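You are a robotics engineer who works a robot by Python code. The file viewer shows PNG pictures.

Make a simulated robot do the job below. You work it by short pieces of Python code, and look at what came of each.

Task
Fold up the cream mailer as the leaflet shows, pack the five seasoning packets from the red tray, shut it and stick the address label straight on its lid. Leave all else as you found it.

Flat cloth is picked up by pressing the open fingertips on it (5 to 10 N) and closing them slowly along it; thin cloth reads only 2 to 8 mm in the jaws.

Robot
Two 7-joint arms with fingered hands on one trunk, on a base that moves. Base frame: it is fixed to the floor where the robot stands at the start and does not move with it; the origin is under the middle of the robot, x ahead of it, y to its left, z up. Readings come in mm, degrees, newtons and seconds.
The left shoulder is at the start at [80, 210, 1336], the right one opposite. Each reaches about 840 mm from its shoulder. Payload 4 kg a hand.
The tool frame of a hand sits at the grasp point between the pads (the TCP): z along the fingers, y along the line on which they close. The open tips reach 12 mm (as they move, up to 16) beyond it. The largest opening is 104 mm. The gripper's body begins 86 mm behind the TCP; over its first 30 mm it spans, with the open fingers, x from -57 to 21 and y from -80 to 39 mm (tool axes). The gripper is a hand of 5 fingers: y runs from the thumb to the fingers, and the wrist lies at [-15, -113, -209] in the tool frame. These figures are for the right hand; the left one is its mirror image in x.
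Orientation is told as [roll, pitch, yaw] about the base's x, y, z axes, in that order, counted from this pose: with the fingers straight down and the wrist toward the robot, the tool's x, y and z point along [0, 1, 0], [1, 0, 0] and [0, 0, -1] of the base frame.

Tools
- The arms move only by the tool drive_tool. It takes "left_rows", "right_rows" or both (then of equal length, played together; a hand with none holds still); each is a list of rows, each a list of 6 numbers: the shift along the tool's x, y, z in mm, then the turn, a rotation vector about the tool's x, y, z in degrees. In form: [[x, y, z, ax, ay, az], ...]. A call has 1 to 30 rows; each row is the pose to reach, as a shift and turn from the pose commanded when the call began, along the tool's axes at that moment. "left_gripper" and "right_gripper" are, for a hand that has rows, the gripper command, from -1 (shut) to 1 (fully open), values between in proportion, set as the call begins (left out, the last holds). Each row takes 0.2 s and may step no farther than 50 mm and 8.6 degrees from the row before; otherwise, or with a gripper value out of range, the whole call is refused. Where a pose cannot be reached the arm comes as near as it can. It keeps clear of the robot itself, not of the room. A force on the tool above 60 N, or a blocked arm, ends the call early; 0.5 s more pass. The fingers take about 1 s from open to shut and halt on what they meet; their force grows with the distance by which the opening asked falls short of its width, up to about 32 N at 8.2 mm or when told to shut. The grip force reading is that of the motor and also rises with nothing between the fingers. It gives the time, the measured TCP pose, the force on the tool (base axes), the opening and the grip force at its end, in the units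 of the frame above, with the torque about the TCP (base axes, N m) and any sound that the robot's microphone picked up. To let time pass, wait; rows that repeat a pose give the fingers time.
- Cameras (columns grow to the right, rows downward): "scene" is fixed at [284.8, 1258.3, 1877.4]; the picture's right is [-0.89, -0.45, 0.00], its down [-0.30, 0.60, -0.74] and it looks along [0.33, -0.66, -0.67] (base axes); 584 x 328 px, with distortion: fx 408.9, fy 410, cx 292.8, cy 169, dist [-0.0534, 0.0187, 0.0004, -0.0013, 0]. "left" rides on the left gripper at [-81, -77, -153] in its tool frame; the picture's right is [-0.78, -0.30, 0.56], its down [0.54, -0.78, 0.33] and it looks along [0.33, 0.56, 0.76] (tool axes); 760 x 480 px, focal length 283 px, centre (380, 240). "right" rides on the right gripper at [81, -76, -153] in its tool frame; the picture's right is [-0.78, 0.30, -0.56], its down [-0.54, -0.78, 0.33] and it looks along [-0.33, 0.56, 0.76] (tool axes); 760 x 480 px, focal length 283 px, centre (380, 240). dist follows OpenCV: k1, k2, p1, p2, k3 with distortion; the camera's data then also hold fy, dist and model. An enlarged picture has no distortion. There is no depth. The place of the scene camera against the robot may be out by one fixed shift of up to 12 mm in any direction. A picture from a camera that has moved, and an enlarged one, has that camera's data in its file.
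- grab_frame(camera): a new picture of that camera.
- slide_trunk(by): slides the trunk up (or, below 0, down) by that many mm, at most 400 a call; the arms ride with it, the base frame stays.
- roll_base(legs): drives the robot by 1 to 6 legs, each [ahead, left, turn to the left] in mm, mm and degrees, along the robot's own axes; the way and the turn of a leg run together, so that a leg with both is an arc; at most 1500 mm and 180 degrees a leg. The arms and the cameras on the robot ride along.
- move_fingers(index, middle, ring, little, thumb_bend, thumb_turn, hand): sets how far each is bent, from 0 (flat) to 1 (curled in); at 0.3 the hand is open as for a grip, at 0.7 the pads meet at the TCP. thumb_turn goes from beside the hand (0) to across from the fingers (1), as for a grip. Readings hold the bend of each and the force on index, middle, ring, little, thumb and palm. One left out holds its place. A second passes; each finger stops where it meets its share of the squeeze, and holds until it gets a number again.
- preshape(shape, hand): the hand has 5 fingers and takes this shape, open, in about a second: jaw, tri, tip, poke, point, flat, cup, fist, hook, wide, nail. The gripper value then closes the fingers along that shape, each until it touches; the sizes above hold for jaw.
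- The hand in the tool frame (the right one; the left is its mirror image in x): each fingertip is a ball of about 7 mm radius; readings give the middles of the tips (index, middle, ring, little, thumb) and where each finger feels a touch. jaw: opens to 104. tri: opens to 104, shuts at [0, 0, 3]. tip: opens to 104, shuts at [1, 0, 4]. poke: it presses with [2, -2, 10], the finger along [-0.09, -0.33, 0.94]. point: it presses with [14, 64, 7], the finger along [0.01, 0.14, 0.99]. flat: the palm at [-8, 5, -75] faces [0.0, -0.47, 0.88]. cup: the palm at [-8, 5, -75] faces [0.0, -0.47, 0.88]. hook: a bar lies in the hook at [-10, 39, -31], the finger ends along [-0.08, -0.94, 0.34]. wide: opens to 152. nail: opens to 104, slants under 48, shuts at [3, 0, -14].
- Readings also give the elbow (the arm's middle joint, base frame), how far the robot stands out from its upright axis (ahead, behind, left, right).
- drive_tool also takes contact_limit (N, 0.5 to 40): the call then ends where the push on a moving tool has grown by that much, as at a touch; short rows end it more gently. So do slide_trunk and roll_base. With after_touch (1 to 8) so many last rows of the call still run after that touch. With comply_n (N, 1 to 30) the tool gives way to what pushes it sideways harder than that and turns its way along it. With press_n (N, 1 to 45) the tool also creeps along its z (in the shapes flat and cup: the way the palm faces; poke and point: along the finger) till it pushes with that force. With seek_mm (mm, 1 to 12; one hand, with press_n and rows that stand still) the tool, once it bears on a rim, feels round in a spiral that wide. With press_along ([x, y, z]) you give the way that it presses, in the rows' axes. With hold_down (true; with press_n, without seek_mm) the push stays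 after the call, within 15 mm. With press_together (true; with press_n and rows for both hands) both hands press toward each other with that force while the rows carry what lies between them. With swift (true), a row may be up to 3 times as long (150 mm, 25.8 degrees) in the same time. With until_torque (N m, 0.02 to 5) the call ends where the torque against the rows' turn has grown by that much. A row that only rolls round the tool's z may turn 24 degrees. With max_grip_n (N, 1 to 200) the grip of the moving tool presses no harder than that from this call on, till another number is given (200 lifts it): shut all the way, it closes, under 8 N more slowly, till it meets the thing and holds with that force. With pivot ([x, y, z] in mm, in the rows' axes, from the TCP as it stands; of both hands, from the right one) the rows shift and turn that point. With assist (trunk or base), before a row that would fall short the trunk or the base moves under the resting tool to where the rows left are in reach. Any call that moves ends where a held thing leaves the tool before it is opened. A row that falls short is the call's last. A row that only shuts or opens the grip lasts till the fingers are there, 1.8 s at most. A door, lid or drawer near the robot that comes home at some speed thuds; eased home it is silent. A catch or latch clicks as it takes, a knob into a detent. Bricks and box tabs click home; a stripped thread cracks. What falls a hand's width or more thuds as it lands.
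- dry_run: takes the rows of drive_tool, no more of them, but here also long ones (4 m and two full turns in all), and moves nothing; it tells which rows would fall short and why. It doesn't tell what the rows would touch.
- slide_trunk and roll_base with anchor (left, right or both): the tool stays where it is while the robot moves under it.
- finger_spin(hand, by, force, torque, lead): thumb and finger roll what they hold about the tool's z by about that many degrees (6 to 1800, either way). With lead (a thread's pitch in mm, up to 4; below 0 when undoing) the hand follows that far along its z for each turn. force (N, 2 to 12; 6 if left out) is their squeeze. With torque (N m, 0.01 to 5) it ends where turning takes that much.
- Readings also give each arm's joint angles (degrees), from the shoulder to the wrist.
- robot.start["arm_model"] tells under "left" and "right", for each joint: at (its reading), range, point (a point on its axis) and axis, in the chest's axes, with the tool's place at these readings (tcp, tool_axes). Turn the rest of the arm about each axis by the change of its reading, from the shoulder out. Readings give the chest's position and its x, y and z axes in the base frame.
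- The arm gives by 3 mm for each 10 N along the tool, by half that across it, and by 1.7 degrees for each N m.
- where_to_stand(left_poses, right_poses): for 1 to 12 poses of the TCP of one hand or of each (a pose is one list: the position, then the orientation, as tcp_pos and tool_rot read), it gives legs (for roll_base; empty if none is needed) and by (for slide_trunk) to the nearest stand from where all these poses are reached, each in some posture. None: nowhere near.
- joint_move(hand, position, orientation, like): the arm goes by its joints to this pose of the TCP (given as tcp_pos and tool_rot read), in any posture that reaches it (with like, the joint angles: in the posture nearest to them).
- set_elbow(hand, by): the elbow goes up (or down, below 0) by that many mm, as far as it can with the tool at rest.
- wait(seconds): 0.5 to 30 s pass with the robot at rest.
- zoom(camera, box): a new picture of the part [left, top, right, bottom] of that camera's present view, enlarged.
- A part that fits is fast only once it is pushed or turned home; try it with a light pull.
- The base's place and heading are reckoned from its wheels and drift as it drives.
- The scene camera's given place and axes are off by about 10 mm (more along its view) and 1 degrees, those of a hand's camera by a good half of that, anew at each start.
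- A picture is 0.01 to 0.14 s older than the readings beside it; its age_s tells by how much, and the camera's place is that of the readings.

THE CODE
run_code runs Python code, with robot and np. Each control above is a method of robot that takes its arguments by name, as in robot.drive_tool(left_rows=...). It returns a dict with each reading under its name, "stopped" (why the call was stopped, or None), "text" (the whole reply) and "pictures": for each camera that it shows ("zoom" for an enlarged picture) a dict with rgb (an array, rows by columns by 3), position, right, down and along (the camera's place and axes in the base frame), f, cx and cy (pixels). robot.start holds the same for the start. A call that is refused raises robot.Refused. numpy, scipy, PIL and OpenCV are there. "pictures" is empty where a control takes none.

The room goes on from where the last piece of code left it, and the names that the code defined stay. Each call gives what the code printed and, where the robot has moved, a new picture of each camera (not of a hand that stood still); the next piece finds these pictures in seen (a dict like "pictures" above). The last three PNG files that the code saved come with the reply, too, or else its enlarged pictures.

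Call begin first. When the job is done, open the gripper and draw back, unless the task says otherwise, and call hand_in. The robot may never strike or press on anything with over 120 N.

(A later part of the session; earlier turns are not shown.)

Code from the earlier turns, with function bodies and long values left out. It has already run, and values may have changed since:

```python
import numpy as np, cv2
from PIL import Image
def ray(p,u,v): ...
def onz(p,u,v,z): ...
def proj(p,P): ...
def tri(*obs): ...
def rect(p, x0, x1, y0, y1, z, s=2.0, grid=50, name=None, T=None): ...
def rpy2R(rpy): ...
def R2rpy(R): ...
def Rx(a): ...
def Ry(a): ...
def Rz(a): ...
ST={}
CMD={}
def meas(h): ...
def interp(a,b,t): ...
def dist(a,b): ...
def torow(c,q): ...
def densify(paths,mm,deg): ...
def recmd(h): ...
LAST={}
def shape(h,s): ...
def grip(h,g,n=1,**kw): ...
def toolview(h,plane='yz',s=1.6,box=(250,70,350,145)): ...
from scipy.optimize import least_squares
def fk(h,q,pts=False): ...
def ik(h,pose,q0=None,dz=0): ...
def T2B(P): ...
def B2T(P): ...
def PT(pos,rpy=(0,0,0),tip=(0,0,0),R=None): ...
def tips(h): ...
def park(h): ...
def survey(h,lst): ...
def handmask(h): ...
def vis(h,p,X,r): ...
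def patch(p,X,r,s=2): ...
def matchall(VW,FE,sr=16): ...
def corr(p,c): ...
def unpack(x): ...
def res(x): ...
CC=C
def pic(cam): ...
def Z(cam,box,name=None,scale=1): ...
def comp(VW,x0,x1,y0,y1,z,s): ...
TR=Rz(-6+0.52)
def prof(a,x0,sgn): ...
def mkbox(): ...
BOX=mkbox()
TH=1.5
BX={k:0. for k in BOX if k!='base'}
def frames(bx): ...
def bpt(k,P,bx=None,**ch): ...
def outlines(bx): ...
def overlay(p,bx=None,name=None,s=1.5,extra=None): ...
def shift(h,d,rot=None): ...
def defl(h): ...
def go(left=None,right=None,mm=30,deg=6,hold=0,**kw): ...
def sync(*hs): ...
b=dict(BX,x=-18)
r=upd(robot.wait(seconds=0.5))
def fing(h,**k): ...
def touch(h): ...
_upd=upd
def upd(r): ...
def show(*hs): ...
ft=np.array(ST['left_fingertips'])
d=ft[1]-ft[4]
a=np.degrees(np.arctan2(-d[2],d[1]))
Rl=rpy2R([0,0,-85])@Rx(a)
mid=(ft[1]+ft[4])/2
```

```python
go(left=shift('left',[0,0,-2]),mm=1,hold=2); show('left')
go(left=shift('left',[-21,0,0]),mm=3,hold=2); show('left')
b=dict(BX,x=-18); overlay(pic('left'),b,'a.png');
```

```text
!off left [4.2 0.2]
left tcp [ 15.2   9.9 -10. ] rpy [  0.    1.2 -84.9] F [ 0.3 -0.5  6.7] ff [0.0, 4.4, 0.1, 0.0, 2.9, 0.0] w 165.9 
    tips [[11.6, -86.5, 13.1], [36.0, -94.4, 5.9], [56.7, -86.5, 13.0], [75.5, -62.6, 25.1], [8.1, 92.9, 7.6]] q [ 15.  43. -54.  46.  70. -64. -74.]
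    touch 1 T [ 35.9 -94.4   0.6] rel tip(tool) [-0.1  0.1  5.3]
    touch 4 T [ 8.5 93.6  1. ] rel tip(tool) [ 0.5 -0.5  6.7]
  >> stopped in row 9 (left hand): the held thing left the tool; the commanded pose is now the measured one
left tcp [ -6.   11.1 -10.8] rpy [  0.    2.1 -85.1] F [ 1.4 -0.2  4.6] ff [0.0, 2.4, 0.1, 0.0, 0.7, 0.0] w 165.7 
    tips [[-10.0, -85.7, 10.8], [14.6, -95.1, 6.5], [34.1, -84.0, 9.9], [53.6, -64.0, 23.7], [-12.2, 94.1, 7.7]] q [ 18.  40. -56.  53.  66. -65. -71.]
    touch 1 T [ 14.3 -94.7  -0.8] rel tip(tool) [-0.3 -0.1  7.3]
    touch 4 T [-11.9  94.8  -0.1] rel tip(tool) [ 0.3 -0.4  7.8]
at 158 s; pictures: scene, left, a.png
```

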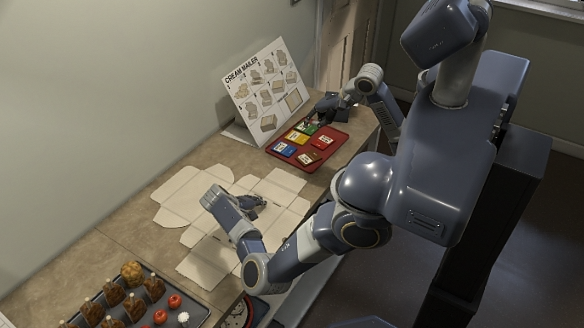

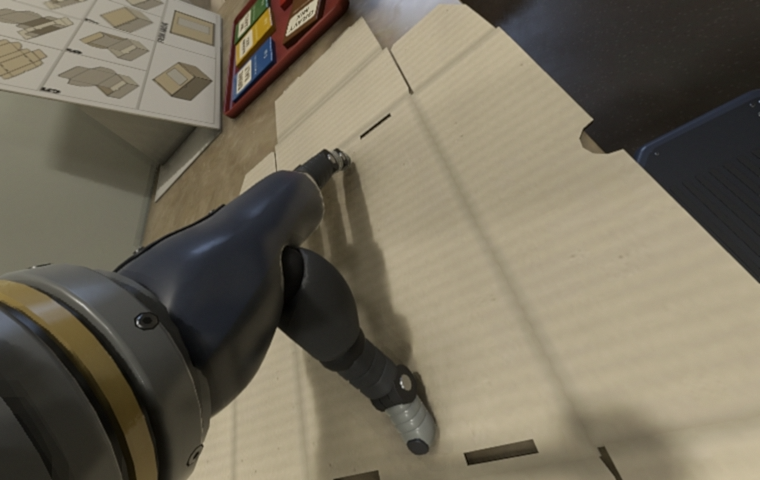

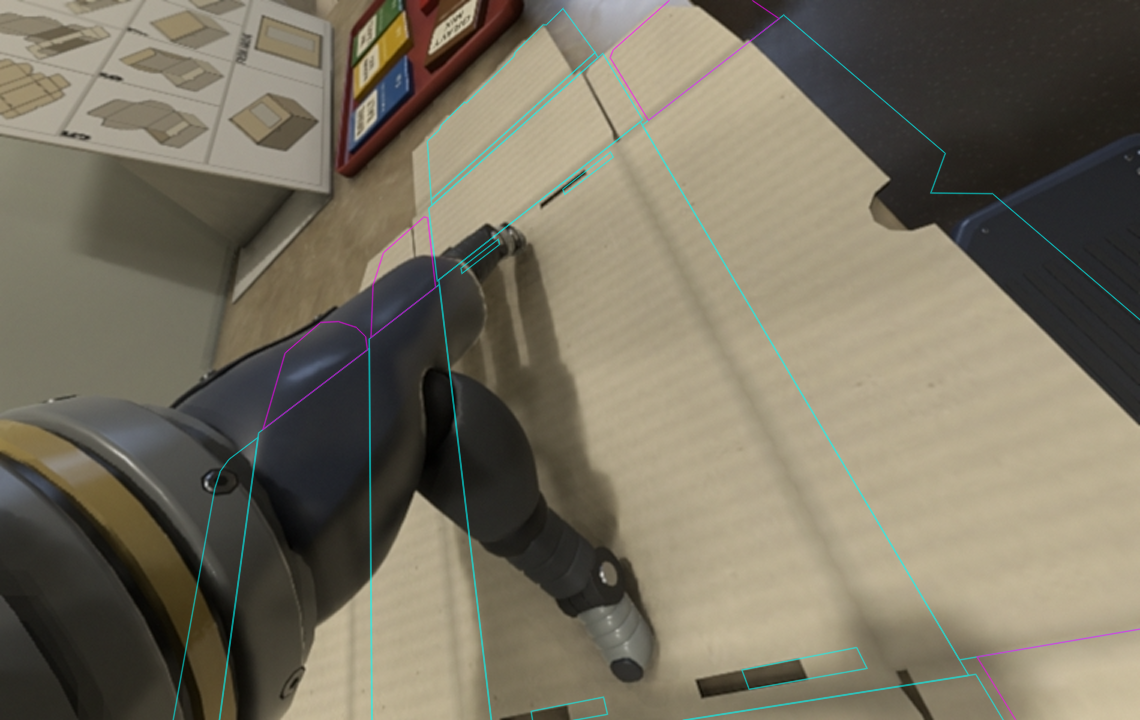

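```python
shape('right','nail'); grip('right',-0.2,1,hold=6); print(ST['right_fingertips'],ST['right_width'])
pose=PT([-110,-190,70],[0,0,10]); print(ik('right',pose))
go(right=pose,hold=1); show('right')
p=pic('right'); c=proj(p,T2B([[-145,-60,1.5]]))[0]; print(c)
q=Z('right',[c[0]-130,c[1]-85,c[0]+130,c[1]+85]); rect(q,-175,-105,-150,20,1.5,6,10,'a.png',T2B)
Z('right',[320,200,450,370],'b.png',1.2);
```

```text
[[1.1, 28.8, -14.3], [-8.8, -4.0, -47.6], [-24.8, -7.0, -55.0], [-35.6, -8.4, -62.3], [1.0, -29.7, -15.1]] 42.2
(array([ 42.5, -10.5, -40.8, 112.9,   2.1, -69. , -14.9]), 0.004431747990873984)
right tcp [-110.3 -189.2   68.9] rpy [ 0.   0.5 10. ] F [-0.1  0.2 -0.6] ff [0.0, 0.0, 0.0, 0.1, 0.0, 0.0] w 42.2 
    tips [[-82.0, -183.1, 82.9], [-111.7, -198.9, 116.3], [-112.4, -214.8, 124.0], [-111.9, -225.6, 131.3], [-139.6, -193.3, 84.3]] q [ 56. -14. -52. 113.   0. -69. -19.]
[155.5 230.1]
at 164 s; pictures: scene, right, a.png, b.png
```

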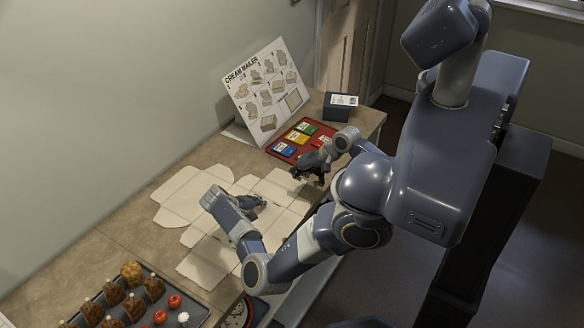

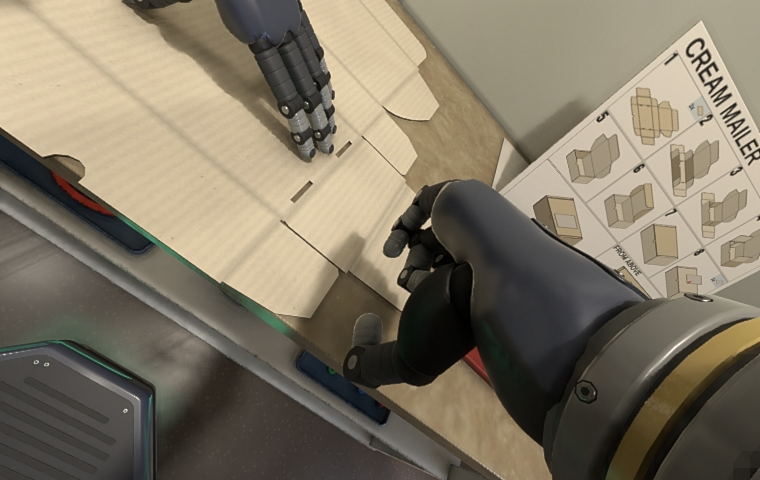

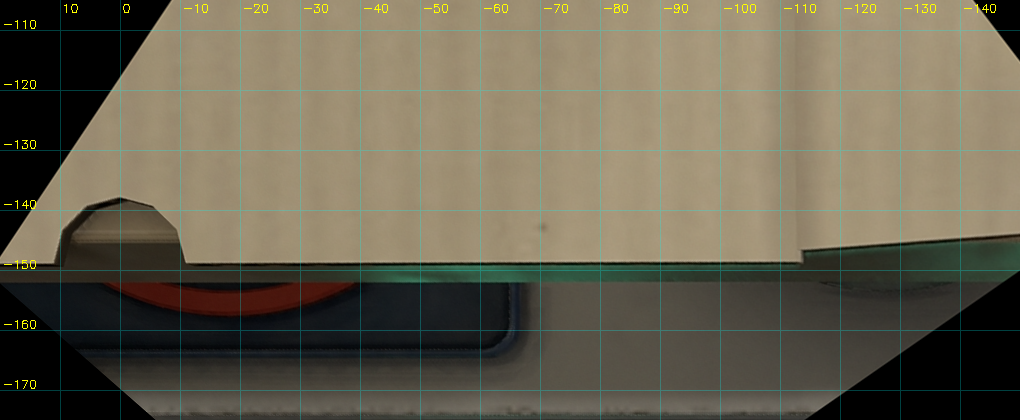

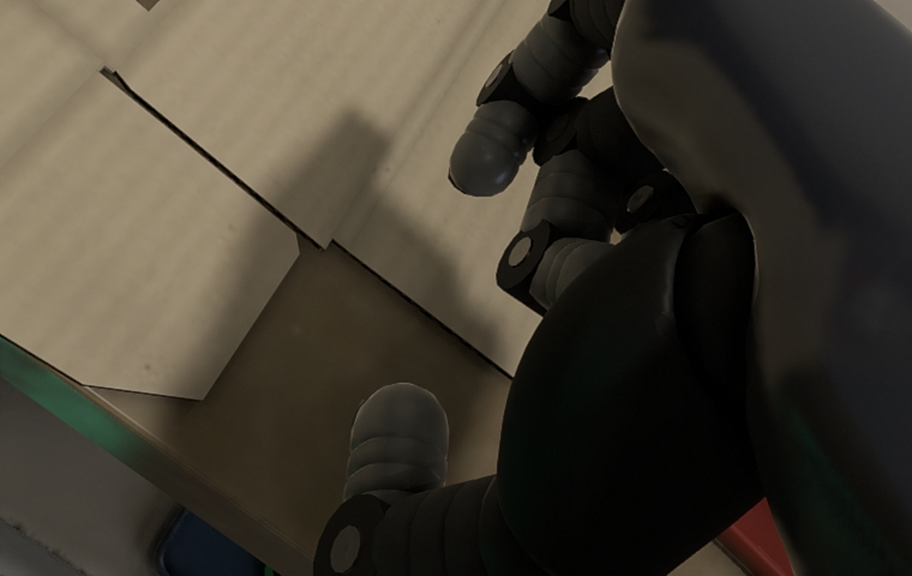

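```python
BX['x']=-4.
fing('right',index=1.0); upd(robot.wait(seconds=0.5)); print(ST['right_fingertips'])
go(left=shift('left',[0,0,-4]),mm=1,hold=2); show('left')
tt=np.array(ST['right_fingertips'][4]); Rr=rpy2R([0,0,15])
W=lambda x,z,y=-70:PT([x,y,z],R=Rr,tip=tt)
print(ik('right',W(-156,-10)))
go(right=[W(-175,50),W(-170,-10)],mm=20,hold=1)
go(right=W(-155,-10),mm=3,contact_limit=3,hold=1); show('right')
go(right=[W(-154.5,-4),W(-154.5,0),W(-153.5,4),W(-151.5,7),W(-148,9.5),W(-143,12)],mm=2,hold=2); show()
Z('right',[250,260,450,420],'a.png',1.2);
```

```text
[[4.9, -10.2, -52.6], [-9.3, -3.4, -47.4], [-24.8, -7.0, -55.0], [-35.6, -8.4, -62.3], [1.0, -29.7, -15.1]]
  !off left [6.1 0.9]
left tcp [ -4.7  11.6 -10. ] rpy [  0.1   1.4 -84.6] F [ 1.  -0.2  9.9] ff [0.0, 6.5, 0.0, 0.1, 3.7, 0.1] w 165.9 
    tips [[-7.9, -84.9, 12.7], [14.7, -93.2, 6.4], [36.1, -82.9, 12.0], [57.4, -59.8, 25.2], [-12.6, 94.9, 8.4]] q [ 18.  40. -55.  53.  66. -65. -71.]
    touch 1 T [ 14.8 -94.2   2.3] rel tip(tool) [0.  1.1 4.1]
    touch 4 T [-12.   95.6   1.9] rel tip(tool) [ 0.6 -0.5  6.6]
(array([ 54.6, -22.8, -63.3,  93.2, -15.4, -46.3,  -8.3]), 0.0024401933743218277)
  !off right [4.7 0.8]
right tcp [-126.3  -61.7  -22.4] rpy [-0.3 -0.6 15.3] F [-3.3  0.5  7.7] ff [0.0, 8.2, 0.0, 0.0, 0.0, 0.0] w 34.2 
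    tips [[-132.6, -57.9, 35.7], [-128.8, -71.4, 26.1], [-127.1, -87.4, 32.7], [-125.7, -98.2, 40.0], [-155.4, -68.6, -7.6]] q [ 50. -21. -62.  94. -16. -47.  -5.]
    touch 1 T [-93.9 -65.   -0.1] rel tip(tool) [-2.9 35.1 26.6]
left tcp [ -4.4  12.6 -13.2] rpy [ -0.2   2.2 -85. ] F [1.5 0.5 9.4] ff [0.0, 1.6, 0.1, 0.0, 6.4, 0.0] w 166.1 
    tips [[-8.1, -84.2, 8.3], [18.6, -95.4, 5.2], [35.9, -82.4, 7.2], [57.4, -59.6, 20.7], [-10.2, 95.7, 6.3]] q [ 18.  40. -55.  52.  66. -65. -71.]
    touch 1 T [ 18.5 -96.   -0.1] rel tip(tool) [-0.2  0.8  5.2]
    touch 4 T [-10.6  95.6  -0.2] rel tip(tool) [-0.4  0.3  6.5]
right tcp [-115.5  -62.6   -3.4] rpy [-0.2  0.2 15.3] F [-4.6 -1.5 -0.4] ff [0.0, 0.0, 0.0, 0.0, 6.5, 0.0] w 35.2 
    tips [[-121.1, -58.6, 54.8], [-116.5, -71.9, 42.9], [-115.6, -88.2, 51.7], [-114.1, -98.9, 59.1], [-145.6, -69.7, 10.3]] q [ 54. -18. -68.  96. -15. -52.  -2.]
    touch 4 T [-139.4  -69.     5.2] rel tip(tool) [-1.   6.2  5.1]
at 176 s; pictures: scene, right, a.png
```

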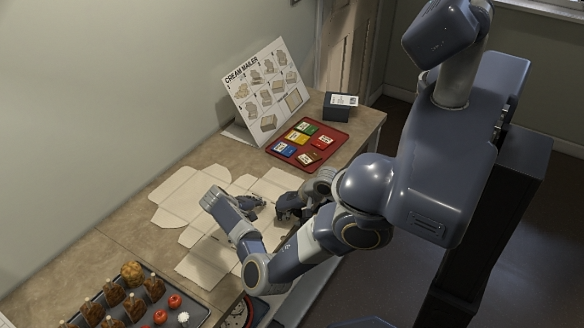

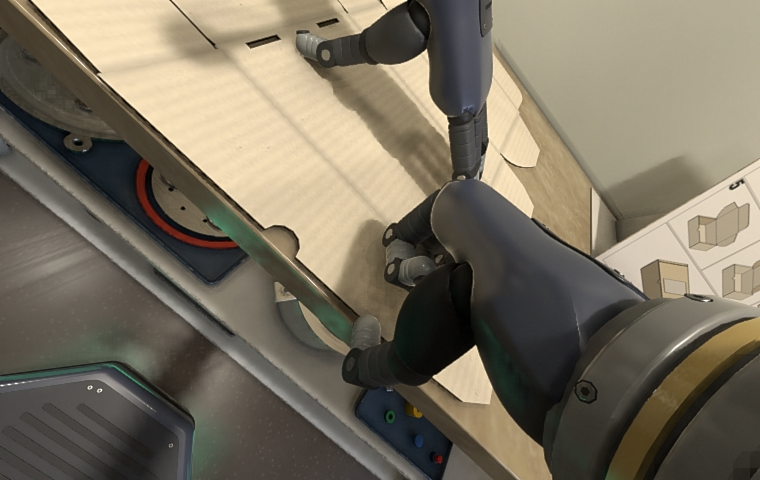

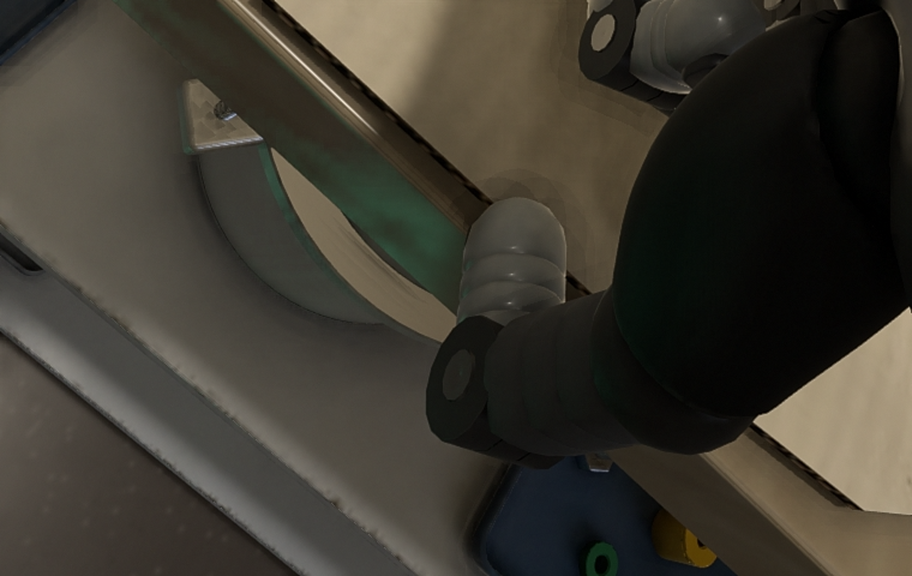

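```python
go(right=W(-143,22),mm=2,hold=2); show('right')
p=pic('left'); overlay(p,dict(BX,x=4,F=12),'a.png');Z('right',[250,260,450,420],'b.png',1.2);
```

```text
right tcp [-116.2  -63.4    6.6] rpy [-0.1  0.1 15.3] F [-0.1  0.1 -2.8] ff [0.0, 0.0, 0.1, 0.1, 4.0, 0.1] w 34.9 
    tips [[-121.8, -59.5, 64.8], [-117.1, -72.8, 52.9], [-116.3, -89.0, 61.7], [-114.8, -99.8, 69.0], [-144.2, -70.6, 20.9]] q [ 54. -18. -69.  98. -15. -54.  -2.]
    touch 4 T [-140.1  -69.4   12.9] rel tip(tool) [0.1 4.3 8. ]
at 177 s; pictures: scene, right, a.png, b.png
```

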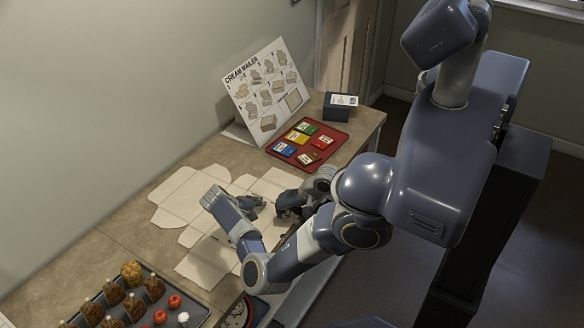

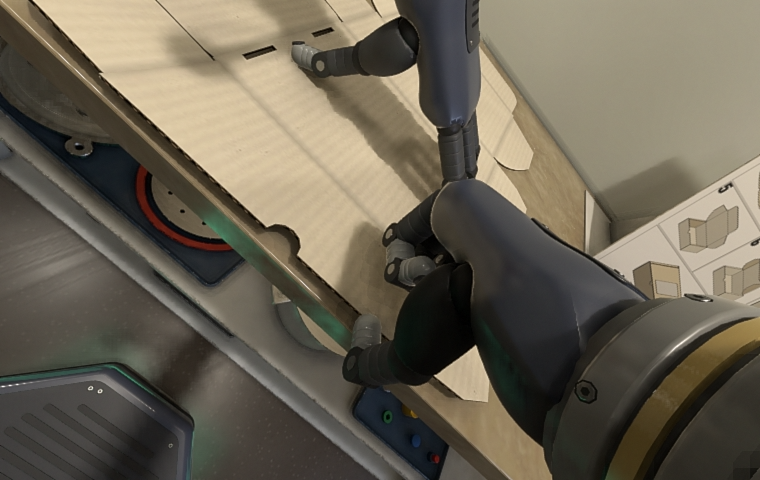

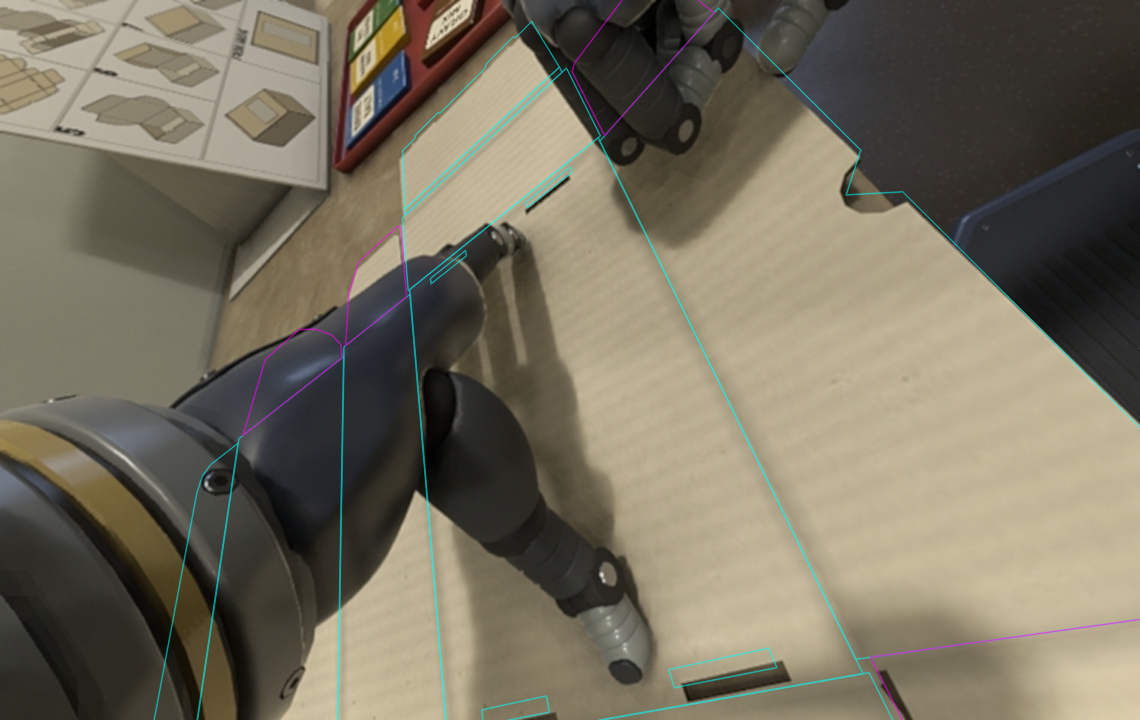

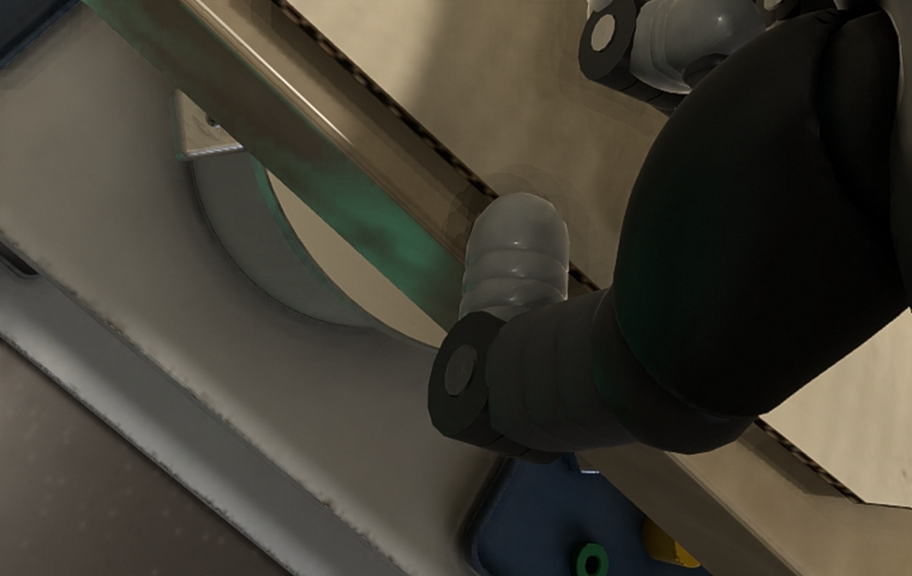

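```python
def slotfind(p,bx=None,sr=14,s=4):
    bx=BX if bx is None else bx; out=[]
    t=np.ones((44*s,12*s),np.float32); t[int(6.55*s):int(37.45*s)+1,int(3.75*s):int(8.25*s)]=0; t=cv2.GaussianBlur(t,(0,0),2)
    for sx in(1,-1):
        for sy in(1,-1):
            c=np.array([39.15*sx,108.85*sy]); T=lambda P:T2B(bpt('base',P,bx))
            W_=T(np.array([[c[0]+a,c[1]+b,0] for a in(-18,18) for b in(-4,4)]))
            if ((W_-p['position'])@p['along']<20).any(): continue
            uv=proj(p,W_); H,Wd=p['rgb'].shape[:2]
            if (uv<0).any() or (uv[:,0]>Wd).any() or (uv[:,1]>H).any(): continue
            g=cv2.cvtColor(rect(p,c[0]-22-sr,c[0]+22+sr,c[1]-6-sr,c[1]+6+sr,0,s,0,None,T),cv2.COLOR_RGB2GRAY).astype(np.float32)
            m=cv2.matchTemplate(g,t,cv2.TM_CCOEFF_NORMED); _,mx,_,(cc,rr)=cv2.minMaxLoc(m)
            if mx>0.72: out.append((c,bpt('base',[c[0]+sr-rr/s,c[1]+sr-cc/s,0],bx)[:2],round(mx,2)))
    return out
def locate(ps,set_=True,sr=14):
    o=[x for p in ps for x in slotfind(p,sr=sr)]
    if len(o)<2: print('few',o); return
    f=lambda v:np.r_[np.concatenate([Rz(v[2])[:2,:2]@c+v[:2]-m for c,m,_ in o]),0.1*(v[2]-BX['yaw'])]
    s=least_squares(f,[BX['x'],BX['y'],BX['yaw']],loss='soft_l1'); print('box',s.x.round(2).tolist(),'n',len(o),'res',s.fun[:-1].round(1),[(int(np.sign(c[0])),int(np.sign(c[1]))) for c,_,_ in o])
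    if set_: BX.update(x=s.x[0],y=s.x[1],yaw=s.x[2])
BX['x']=2.; locate([pic('left'),pic('right')])
c0=bpt('F',[-145,-72,-1.5],F=10); t0=B2T(CMD['right'][0]+CMD['right'][1]@tt); print(c0,t0)
for a in(15,20,25,30):
    go(right=W(*(t0+bpt('F',[-145,-72,-1.5],F=a)-c0)[[0,2,1]]),mm=2,hold=3); print(a); show('right')
    if ST['right_finger forces'][4]<0.5: break
show('left')
```

```text
box [3.42, 3.75, 1.24] n 4 res [-0.4 -0.9 -0.2 -1.1  0.3  0.8  0.3  1.1] [(-1, 1), (-1, -1), (1, 1), (-1, 1)]
[-139.2  -71.3   12.4] [-143.  -70.   22.]
15
right tcp [-114.8  -61.9   11. ] rpy [ 0.   0.  15.3] F [-0.8 -0.8 -3.1] ff [0.1, 0.0, 0.0, 0.1, 3.9, 0.0] w 35.5 
    tips [[-120.5, -58.1, 69.2], [-115.8, -71.4, 57.3], [-115.0, -87.6, 66.0], [-113.5, -98.4, 73.3], [-144.8, -69.0, 25.3]] q [ 54. -17. -70.  98. -15. -55.  -2.]
    touch 4 T [-137.2  -69.7   18.1] rel tip(tool) [-2.7  7.1  7.2]
20
right tcp [-111.2  -62.4   17.6] rpy [ 0.   0.  15.4] F [-1.2 -1.2 -4. ] ff [0.0, 0.0, 0.0, 0.0, 4.1, 0.0] w 35.3 
    tips [[-116.9, -58.7, 75.8], [-112.3, -71.9, 63.9], [-111.4, -88.2, 72.6], [-109.9, -99.0, 79.9], [-141.2, -69.6, 31.9]] q [ 56. -17. -72.  99. -15. -56.  -2.]
    touch 4 T [-134.4  -71.2   22.8] rel tip(tool) [-3.3  6.1  9.1]
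25
right tcp [-109.2  -62.8   23.7] rpy [ 0.   0.  15.3] F [-2.  -1.5 -3.3] ff [0.1, 0.0, 0.0, 0.1, 4.2, 0.0] w 35.5 
    tips [[-114.9, -59.1, 81.9], [-110.2, -72.3, 70.0], [-109.4, -88.6, 78.7], [-107.9, -99.4, 86.0], [-139.2, -70.0, 38.0]] q [ 58. -16. -74. 100. -15. -58.  -2.]
    touch 4 T [-132.6  -71.7   29.2] rel tip(tool) [-3.4  5.9  8.8]
30
right tcp [-106.3  -62.3   29.5] rpy [ 0.   0.  15.3] F [-2.  -1.3 -3.8] ff [0.0, 0.0, 0.0, 0.0, 3.9, 0.0] w 35.5 
    tips [[-112.0, -58.6, 87.7], [-107.4, -71.9, 75.8], [-106.5, -88.1, 84.5], [-105.0, -98.9, 91.8], [-136.3, -69.5, 43.8]] q [ 60. -16. -77. 100. -15. -59.  -1.]
    touch 4 T [-129.9  -70.6   35.9] rel tip(tool) [-2.8  5.9  7.9]
left tcp [ -5.3  11.3 -11.5] rpy [ -0.    2.5 -85. ] F [1.5 0.2 9.3] ff [0.3, 2.0, 0.1, 0.0, 7.2, 0.0] w 166.5 
    tips [[-8.4, -87.4, 9.7], [13.9, -99.3, 7.6], [36.1, -84.1, 8.5], [56.4, -61.1, 22.1], [-11.1, 94.3, 8.4]] q [ 18.  40. -56.  52.  66. -65. -71.]
    touch 1 T [ 15.  -98.    2.7] rel tip(tool) [ 1.2 -0.9  5. ]
    touch 4 T [-11.2  94.8   2.5] rel tip(tool) [ 0.  -0.3  6. ]
at 183 s; pictures: scene, right
```

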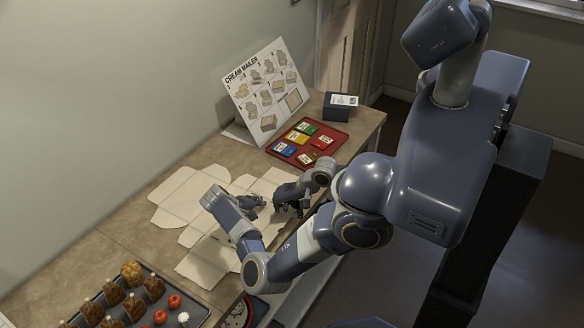

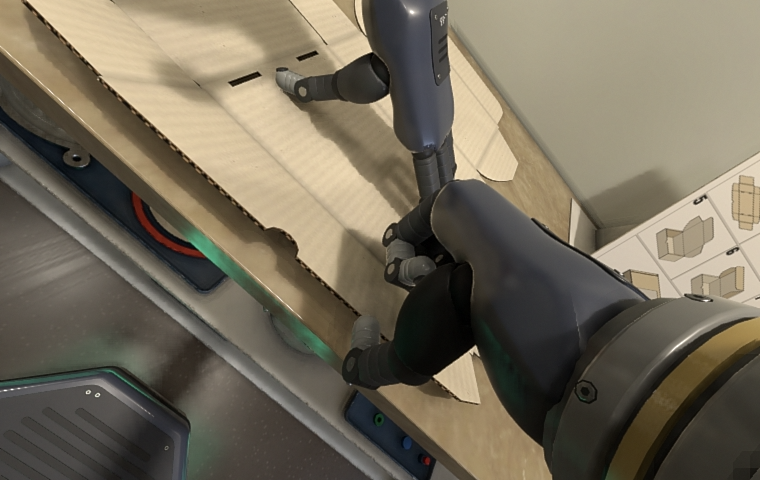

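```python
for a in(37,45):
    go(right=W(*(t0+bpt('F',[-145,-72,-1.5],F=a)-c0)[[0,2,1]]),mm=2,hold=3); print(a); show('right')
    if ST['right_finger forces'][4]<0.5: break
p1=pic('left'); overlay(p1,dict(BX,F=45),'a.png')
go(right=shift('right',[-12,0,-6]),mm=2); go(right=shift('right',[-25,0,0]),mm=5,hold=3); show()
p2=pic('left'); p3=pic('right'); locate([p2,p3]); overlay(p2,dict(BX,F=30),'b.png');overlay(p3,dict(BX,F=30),'c.png');
```

```text
37
right tcp [-102.9  -62.2   36.7] rpy [ 0.   0.  15.3] F [-1.9 -0.7 -4. ] ff [0.0, 0.0, 0.1, 0.0, 4.1, 0.0] w 35.5 
    tips [[-108.6, -58.5, 94.9], [-104.0, -71.7, 83.0], [-103.1, -88.0, 91.7], [-101.6, -98.8, 99.0], [-132.9, -69.4, 51.0]] q [ 63. -14. -81. 100. -14. -61.  -0.]
    touch 4 T [-125.9  -71.    42.9] rel tip(tool) [-3.4  6.3  8.1]
45
right tcp [-96.1 -62.5  43.6] rpy [ 0.   0.  15.4] F [-2.1 -1.6 -3.1] ff [0.0, 0.0, 0.0, 0.0, 4.0, 0.0] w 35.6 
    tips [[-101.8, -58.7, 101.8], [-97.1, -72.0, 89.9], [-96.2, -88.2, 98.6], [-94.7, -99.0, 105.9], [-126.0, -69.7, 57.9]] q [ 70. -14. -87. 101. -14. -62.  -0.]
    touch 4 T [-119.7  -71.3   50. ] rel tip(tool) [-3.3  5.7  7.9]
left tcp [ -5.1  10.3 -10.7] rpy [  0.    1.2 -85.2] F [ 0.6 -1.7 10. ] ff [0.0, 6.1, 0.0, 0.0, 3.8, 0.0] w 166.4 
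    tips [[-8.6, -88.0, 12.8], [14.6, -94.7, 6.5], [36.4, -85.5, 11.0], [56.3, -61.6, 24.7], [-10.7, 93.6, 7.4]] q [ 18.  40. -55.  52.  67. -65. -72.]
    touch 1 T [ 14.2 -93.6   1.7] rel tip(tool) [-0.3 -1.   4.8]
    touch 4 T [-10.8  93.1   1.2] rel tip(tool) [-0.2  0.6  6.1]
right tcp [-133.4  -60.8   38.9] rpy [ 0.   0.1 15.3] F [ 0.2 -0.1 -0. ] ff [0.1, 0.1, 0.0, 0.0, 0.1, 0.0] w 33.9 
    tips [[-139.0, -57.1, 97.1], [-134.3, -70.3, 85.2], [-133.5, -86.6, 93.9], [-132.0, -97.4, 101.2], [-160.7, -67.3, 53.8]] q [ 50. -21. -66. 105. -17. -59.  -4.]
box [3.88, 2.99, 2.05] n 4 res [-1.8 -1.4 -0.2 -0.3  1.1  1.   0.4  0.4] [(-1, 1), (-1, -1), (1, 1), (-1, 1)]
at 190 s; pictures: scene, right, a.png, b.png, c.png
```

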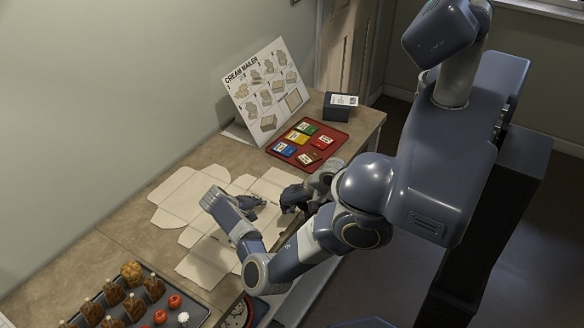

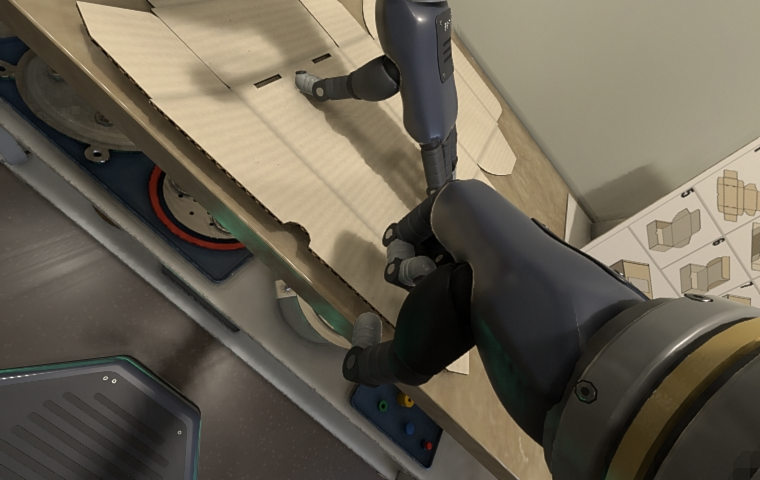

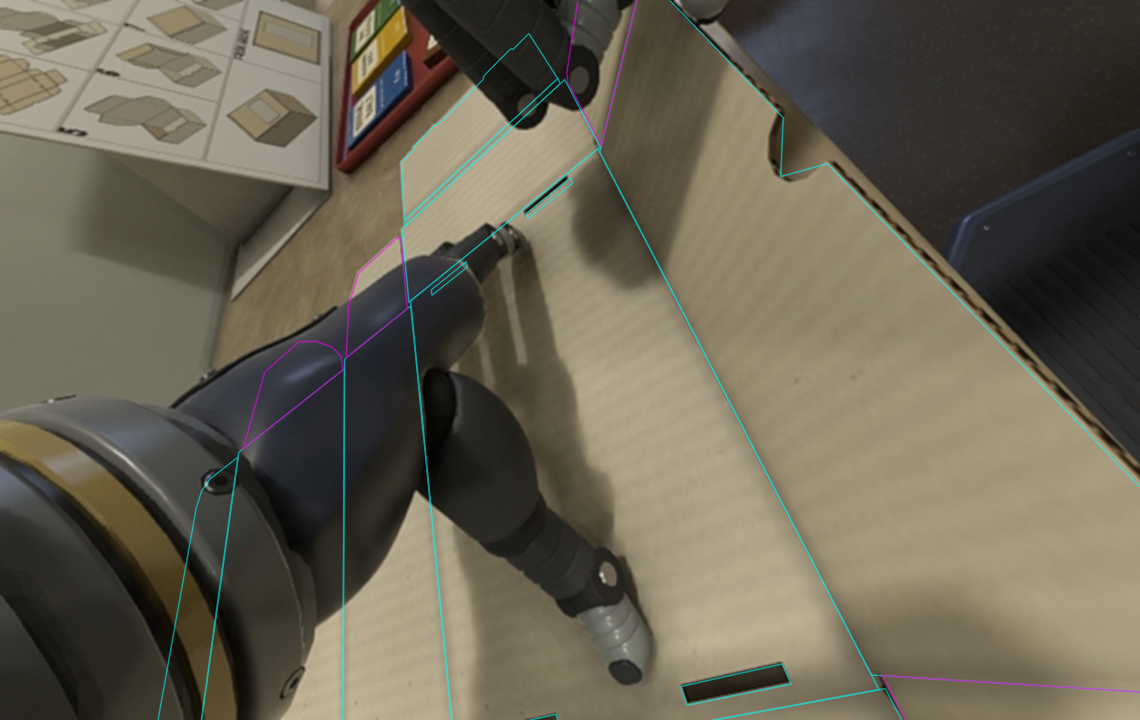

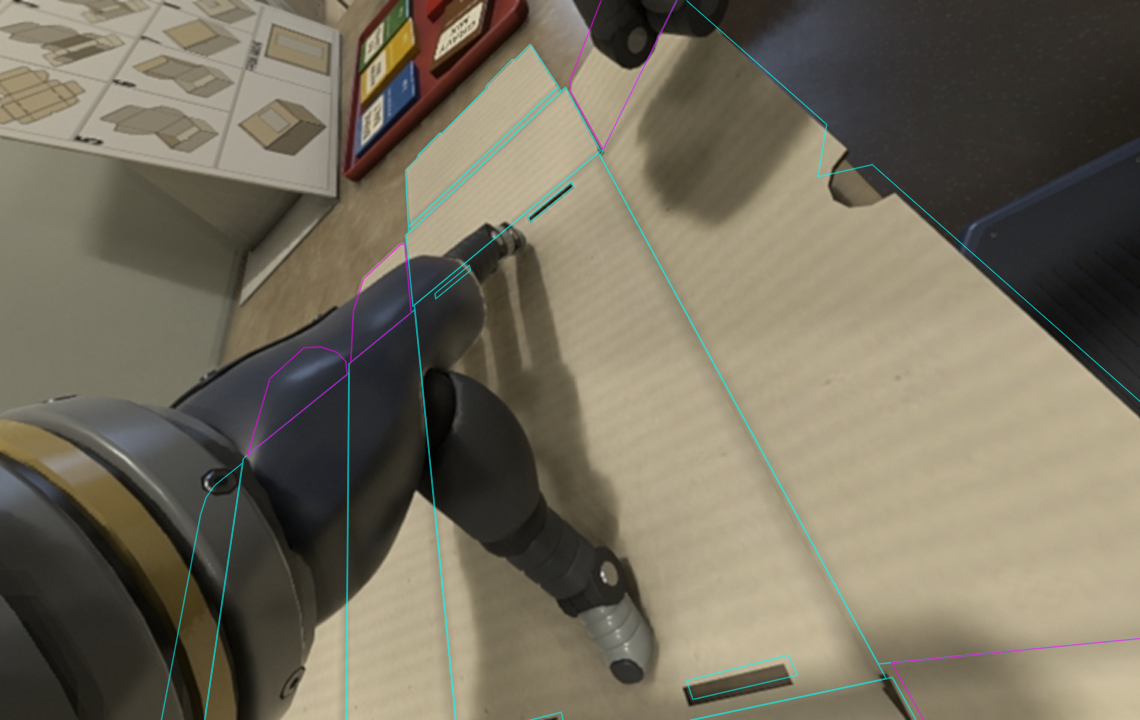

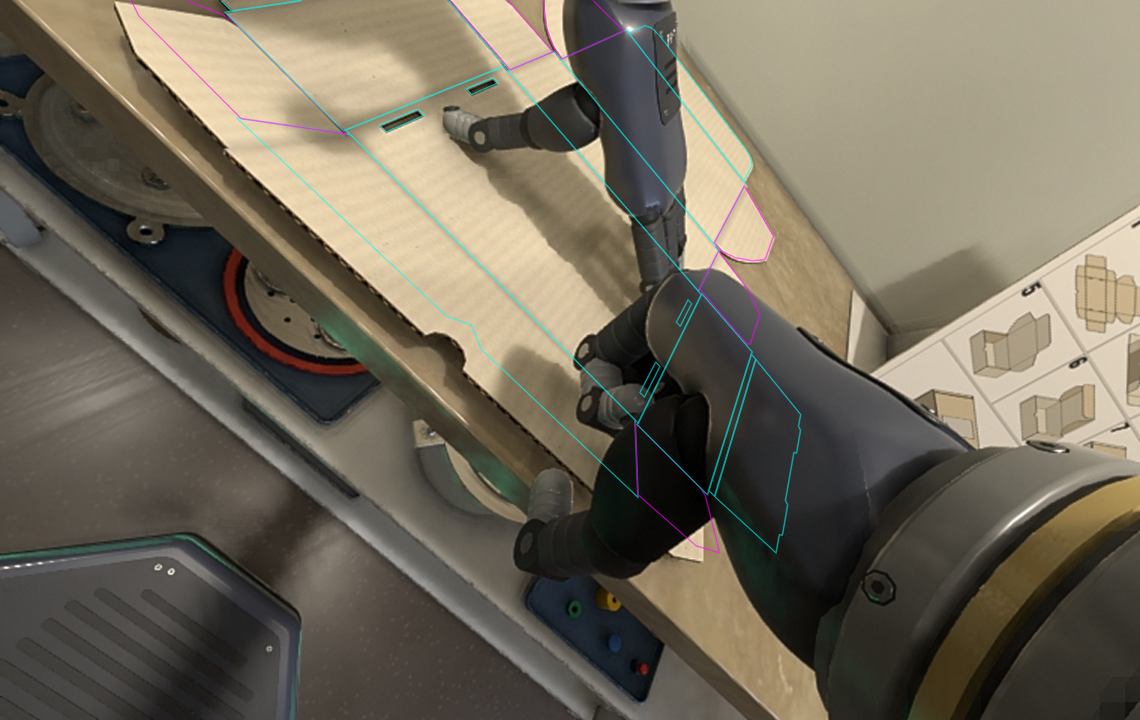

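```python
from scipy.optimize import brentq
MCP=np.array([[10,27,-81],[-10,30,-79],[-28,26,-82],[-45,18,-85],[8,-27,-104.]])
LL=np.array([[44,23,21],[48,27,19],[45,26,19],[35,19,17],[50,35,25.]])
def chain(i,tip,mode=None):
    b=MCP[i]; d=np.array(tip)-b; D=np.linalg.norm(d); u=d/D; L=LL[i]
    if i<4: n=np.cross(u,[1.,0,0])   # dorsal side
    else:
        n=np.array([0.25,-1,-0.3]) if tip[0]<25 else np.array([1.,-0.3,0]); n=n-u*(n@u)
    n/=np.linalg.norm(n)
    k=0.7 if i<4 else 1.5
    if mode=='nail': k=1.0 if i<4 else 8.
    def pts(a):
        an=np.cumsum([0,a,k*a]); return np.cumsum(np.stack([L*np.cos(an),-L*np.sin(an)],1),0)
    hi=2.0 if k<=1 else 2.4/k
    a=0 if D>=L.sum() else (hi if np.linalg.norm(pts(hi)[-1])>D else brentq(lambda a:np.linalg.norm(pts(a)[-1])-D,0,hi))
    P=pts(a); th=-np.arctan2(P[-1,1],P[-1,0]); P=P@np.array([[np.cos(th),np.sin(th)],[-np.sin(th),np.cos(th)]]); P*=D/P[-1,0]
    return np.vstack([b,b+P[:,:1]*u+P[:,1:]*n])
def handsph(h,ft=None,mode=None,step=5):
    ft=np.array(ST[h+'_fingertips'] if ft is None else ft,float); m=np.array([-1 if h=='left' else 1,1,1.]); ft=ft*m
    S=[];N=[]
    def cap(a,b,r0,r1,nm):
        a=np.array(a,float);b=np.array(b,float); n=max(2,int(np.linalg.norm(b-a)/max(step,min(r0,r1)/2))+1)
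        for t in np.linspace(0,1,n): S.append([*((a+(b-a)*t)*m),r0+(r1-r0)*t]); N.append(nm)
    for i,nm in enumerate(['ix','md','rg','lt','th']):
        c=chain(i,ft[i],mode); r=[9.5,9,8,7] if i<4 else [15,13,9,7]
        for j in range(3): cap(c[j],c[j+1],r[j],r[j+1],nm+str(j))
        if i<4: cap([-15+(MCP[i][0]+15)*0.6,-42,-122],MCP[i]+[0,-5,-4],17,12,'palm')
    cap([-15,-78,-163],[-15,-113,-209],44,46,'wrist'); 
    for a in np.arange(0,6.28,0.52): 
        c=np.array([-15,-58,-137])+34*(np.cos(a)*np.array([1,0,0])+np.sin(a)*np.array([0,.8,-.6])); S.append([*(c*m),9]);N.append('flange')
    cap([81,-76,-153],[86,-85,-165],19,19,'cam'); cap([30,-85,-170],[81,-85,-165],10,10,'cam')
    return np.array(S),np.array(N)
def sphT(pose,S): return B2T(pose[0]+S[:,:3]@pose[1].T)
def drawhand(im,p,h,s,pose=None,hs=None):
    S,N=hs or handsph(h); X=T2B(sphT(pose or meas(h),S)); z=(X-p['position'])@p['along']; ok=z>20
    m=np.zeros(im.shape[:2],np.uint8)
    for (u,v),r in zip((proj(p,X[ok])+.5)*s-.5,S[ok,3]*p['f']*s/z[ok]): cv2.circle(m,(int(u),int(v)),int(r),255,-1)
    cs,_=cv2.findContours(m,cv2.RETR_LIST,cv2.CHAIN_APPROX_NONE); cv2.drawContours(im,cs,-1,(255,80,0),1); return im
def angfrom(p,k,P,uv,key=None,rng=(-20,200)):
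    key=key or k; A=np.arange(*rng,0.25); e=[np.linalg.norm(proj(p,T2B(bpt(k,[*P,0][:3],**{key:a})))[0]-uv) for a in A]; i=int(np.argmin(e)); return A[i],round(e[i],1)
print(angfrom(p3,'F',(-145,112.5),np.array([228,150])/1.5),angfrom(p2,'F',(-145,10),np.array([895,193])/1.5))
BX['F']=17
ps=Z('scene',[150,150,350,290]); im=overlay(ps,None,None,2); drawhand(im,ps,'left',2); drawhand(im,ps,'right',2,hs=handsph('right',mode='nail')); Image.fromarray(im).save('a.png')
im=overlay(p3,None,None,1.5); drawhand(im,p3,'left',1.5); drawhand(im,p3,'right',1.5,hs=tuple(a[~np.isin(handsph('right',mode='nail')[1],['cam','wrist','flange'])] for a in handsph('right',mode='nail'))); Image.fromarray(im).save('b.png')
```

```text
(18.0, 3.6) (13.75, 3.4)
at 190 s; pictures: a.png, b.png
```

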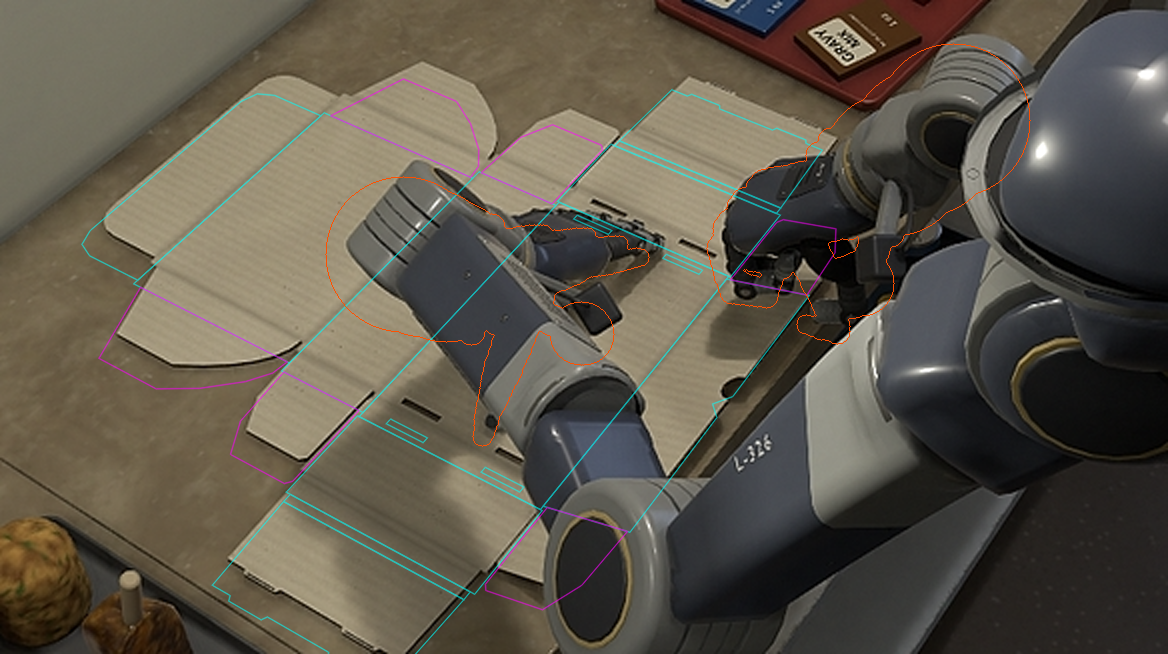

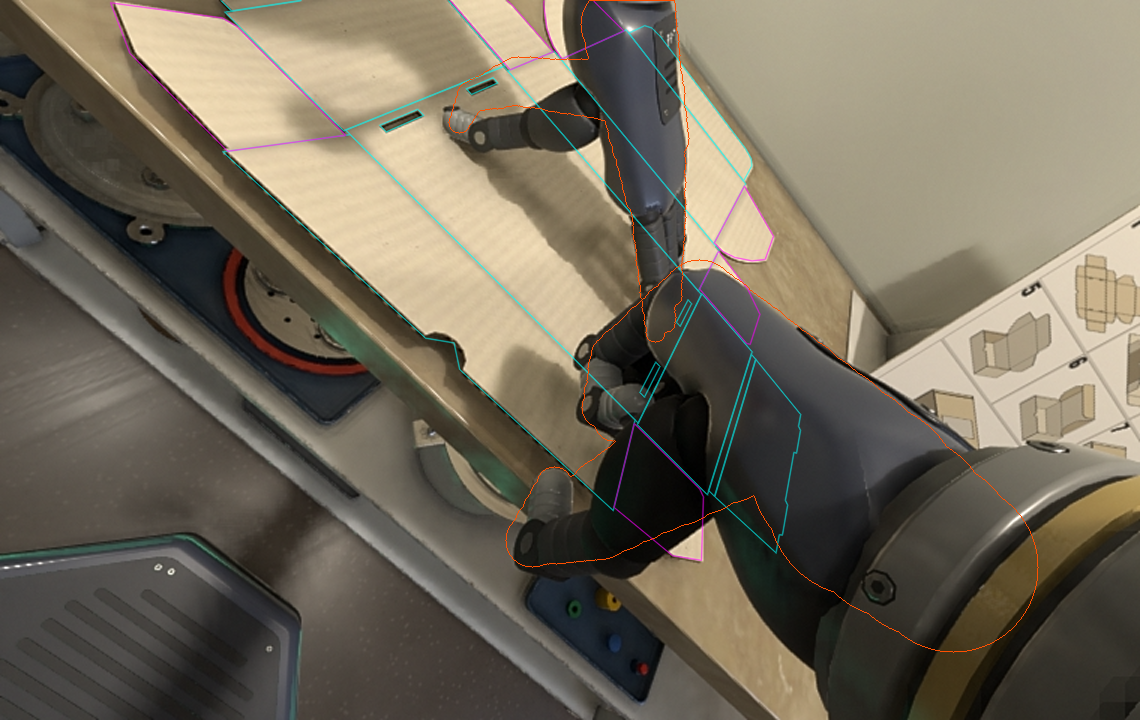

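```python
MCP[4]=[13,-25,-101]
cor=[((261,166),(117,334)),((261,-166),(421,62)),((127,-182),(571,109)),((68.5,-262.6),(689,77)),((68.5,262.6),(229,558)),((39.15,108.85),(421,409)),((39.15,-108.85),(609,207)),((-39.15,-108.85),(696,247)),((127,182),(246,428)),((-68.5,-262.6),(836,131))]
Xs=T2B(bpt('base',[[*a,0] for a,b in cor])); U=(np.array([b for a,b in cor])+.5)/2-.5
s=least_squares(lambda c:np.r_[(proj(corr(ps,c),Xs)-U).ravel()/0.7,c/np.array([15,15,15,1,1,1])],np.zeros(6),loss='soft_l1'); print(s.x,s.fun[:20]*.7); CC['scene']=s.x
def polyd(X,P):
    # distance of points X to planar polygon P (n x 3)
    n=np.cross(P[1]-P[0],P[-1]-P[0]); n/=np.linalg.norm(n); e1=(P[1]-P[0])/np.linalg.norm(P[1]-P[0]); e2=np.cross(n,e1)
    Q=np.stack([(P-P[0])@e1,(P-P[0])@e2],1); x=np.stack([(X-P[0])@e1,(X-P[0])@e2],1); w=(X-P[0])@n
    A=Q;B=np.roll(Q,-1,0); d=B-A; t=np.clip(((x[:,None]-A)*d).sum(2)/(d*d).sum(1),0,1); de=np.linalg.norm(x[:,None]-A-t[...,None]*d,axis=2).min(1)
    c=((A[:,1]>x[:,1:])!=(B[:,1]>x[:,1:]))&(x[:,:1]<A[:,0]+(x[:,1:]-A[:,1])*d[:,0]/np.where(abs(d[:,1])<1e-9,1e-9,d[:,1])); ins=c.sum(1)%2==1
    return np.where(ins,abs(w),np.hypot(w,de))
def slabs(bx):
    Fm=frames(bx); return {k:np.c_[np.array(v[3]),np.full(len(v[3]),-TH/2)]@Fm[k][0].T+Fm[k][1] for k,v in BOX.items()}
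ENV={'table':([-145.5,-790,-900],[400,2000,0]),'wall':([392,-2000,-900],[900,2000,2000]),'roast':([-70,298,0],[230,800,20]),'roast2':([30,305,0],[230,800,100]),'tray':([-80,-600,0],[170,-288,16]),'leaflet':([172,-720,0],[390,-285,320])}
def clear(h,pose,bx=None,hs=None,lim=6,skip=(),other=None):
    S,N=hs or handsph(h); X=sphT(pose,S); out={}
    def add(k,d):
        for nm in set(N[d<lim]):
            if (nm,k) not in skip: out[nm,k]=round(float(d[N==nm].min()),1)
    for k,P in slabs(BX if bx is None else bx).items(): add(k,polyd(X,P)-S[:,3]-TH/2)
    for k,(lo,hi) in ENV.items(): add(k,np.linalg.norm(np.maximum(0,np.maximum(np.array(lo)-X,X-np.array(hi))),axis=1)-S[:,3])
    if other is not None:
        po,(So,No)=other; Y=sphT(po,So); D=np.linalg.norm(X[:,None]-Y,axis=2)-So[:,3]; add('other',D.min(1)-S[:,3]-8)
    return out
def oth(h): 
    o='left' if h=='right' else 'right'; return (meas(o),handsph(o))
hsR=handsph('right',mode='nail'); tt=np.array(ST['right_fingertips'][4])
def fpose(a,r=62,off=8.5,y=-60,pitch=None):
    if pitch is None: pitch=np.interp(a,[20,90,130],[-25,-10,5])
    return PT(bpt('F',[-74-r,y,-off],F=a),R=rpy2R([0,pitch,15]),tip=tt)
for a in(20,35,50,70,90,110,130): print(a,clear('right',fpose(a),dict(BX,F=a),hsR,other=oth('right')),np.round(ik('right',fpose(a))[1],1))
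```

```text
[ 1.7 12.9 -6.9  0.1 -0.5 -0.5] [ 0.3 -0.   0.2  0.  -1.  -0.3 -0.6 -1.  -0.7 -0.1  0.3 -0.4 -0.5  0.1  0.5 -0.   0.4  0.8  0.5  2.3]
20 {('th2', 'F'): -0.0, ('th2', 'table'): 3.0, ('th1', 'table'): 4.1} 0.0
35 {('th2', 'F'): -0.0} 0.0
50 {('th2', 'F'): 0.0} 0.0
70 {('th2', 'F'): 0.0} 0.0
90 {('th2', 'F'): -0.0} 0.0
110 {('th2', 'F'): 0.0, ('ix1', 'other'): 1.7, ('ix0', 'other'): 1.7} 0.0
130 {('th2', 'F'): -0.0, ('md2', 'other'): -1.3, ('ix1', 'other'): -9.1, ('th2', 'other'): 3.1, ('md1', 'other'): -4.7, ('md0', 'other'): -4.6, ('ix0', 'other'): -9.1, ('ix2', 'other'): -2.5} 0.0
at 190 s; pictures: none, as the robot has not moved
```

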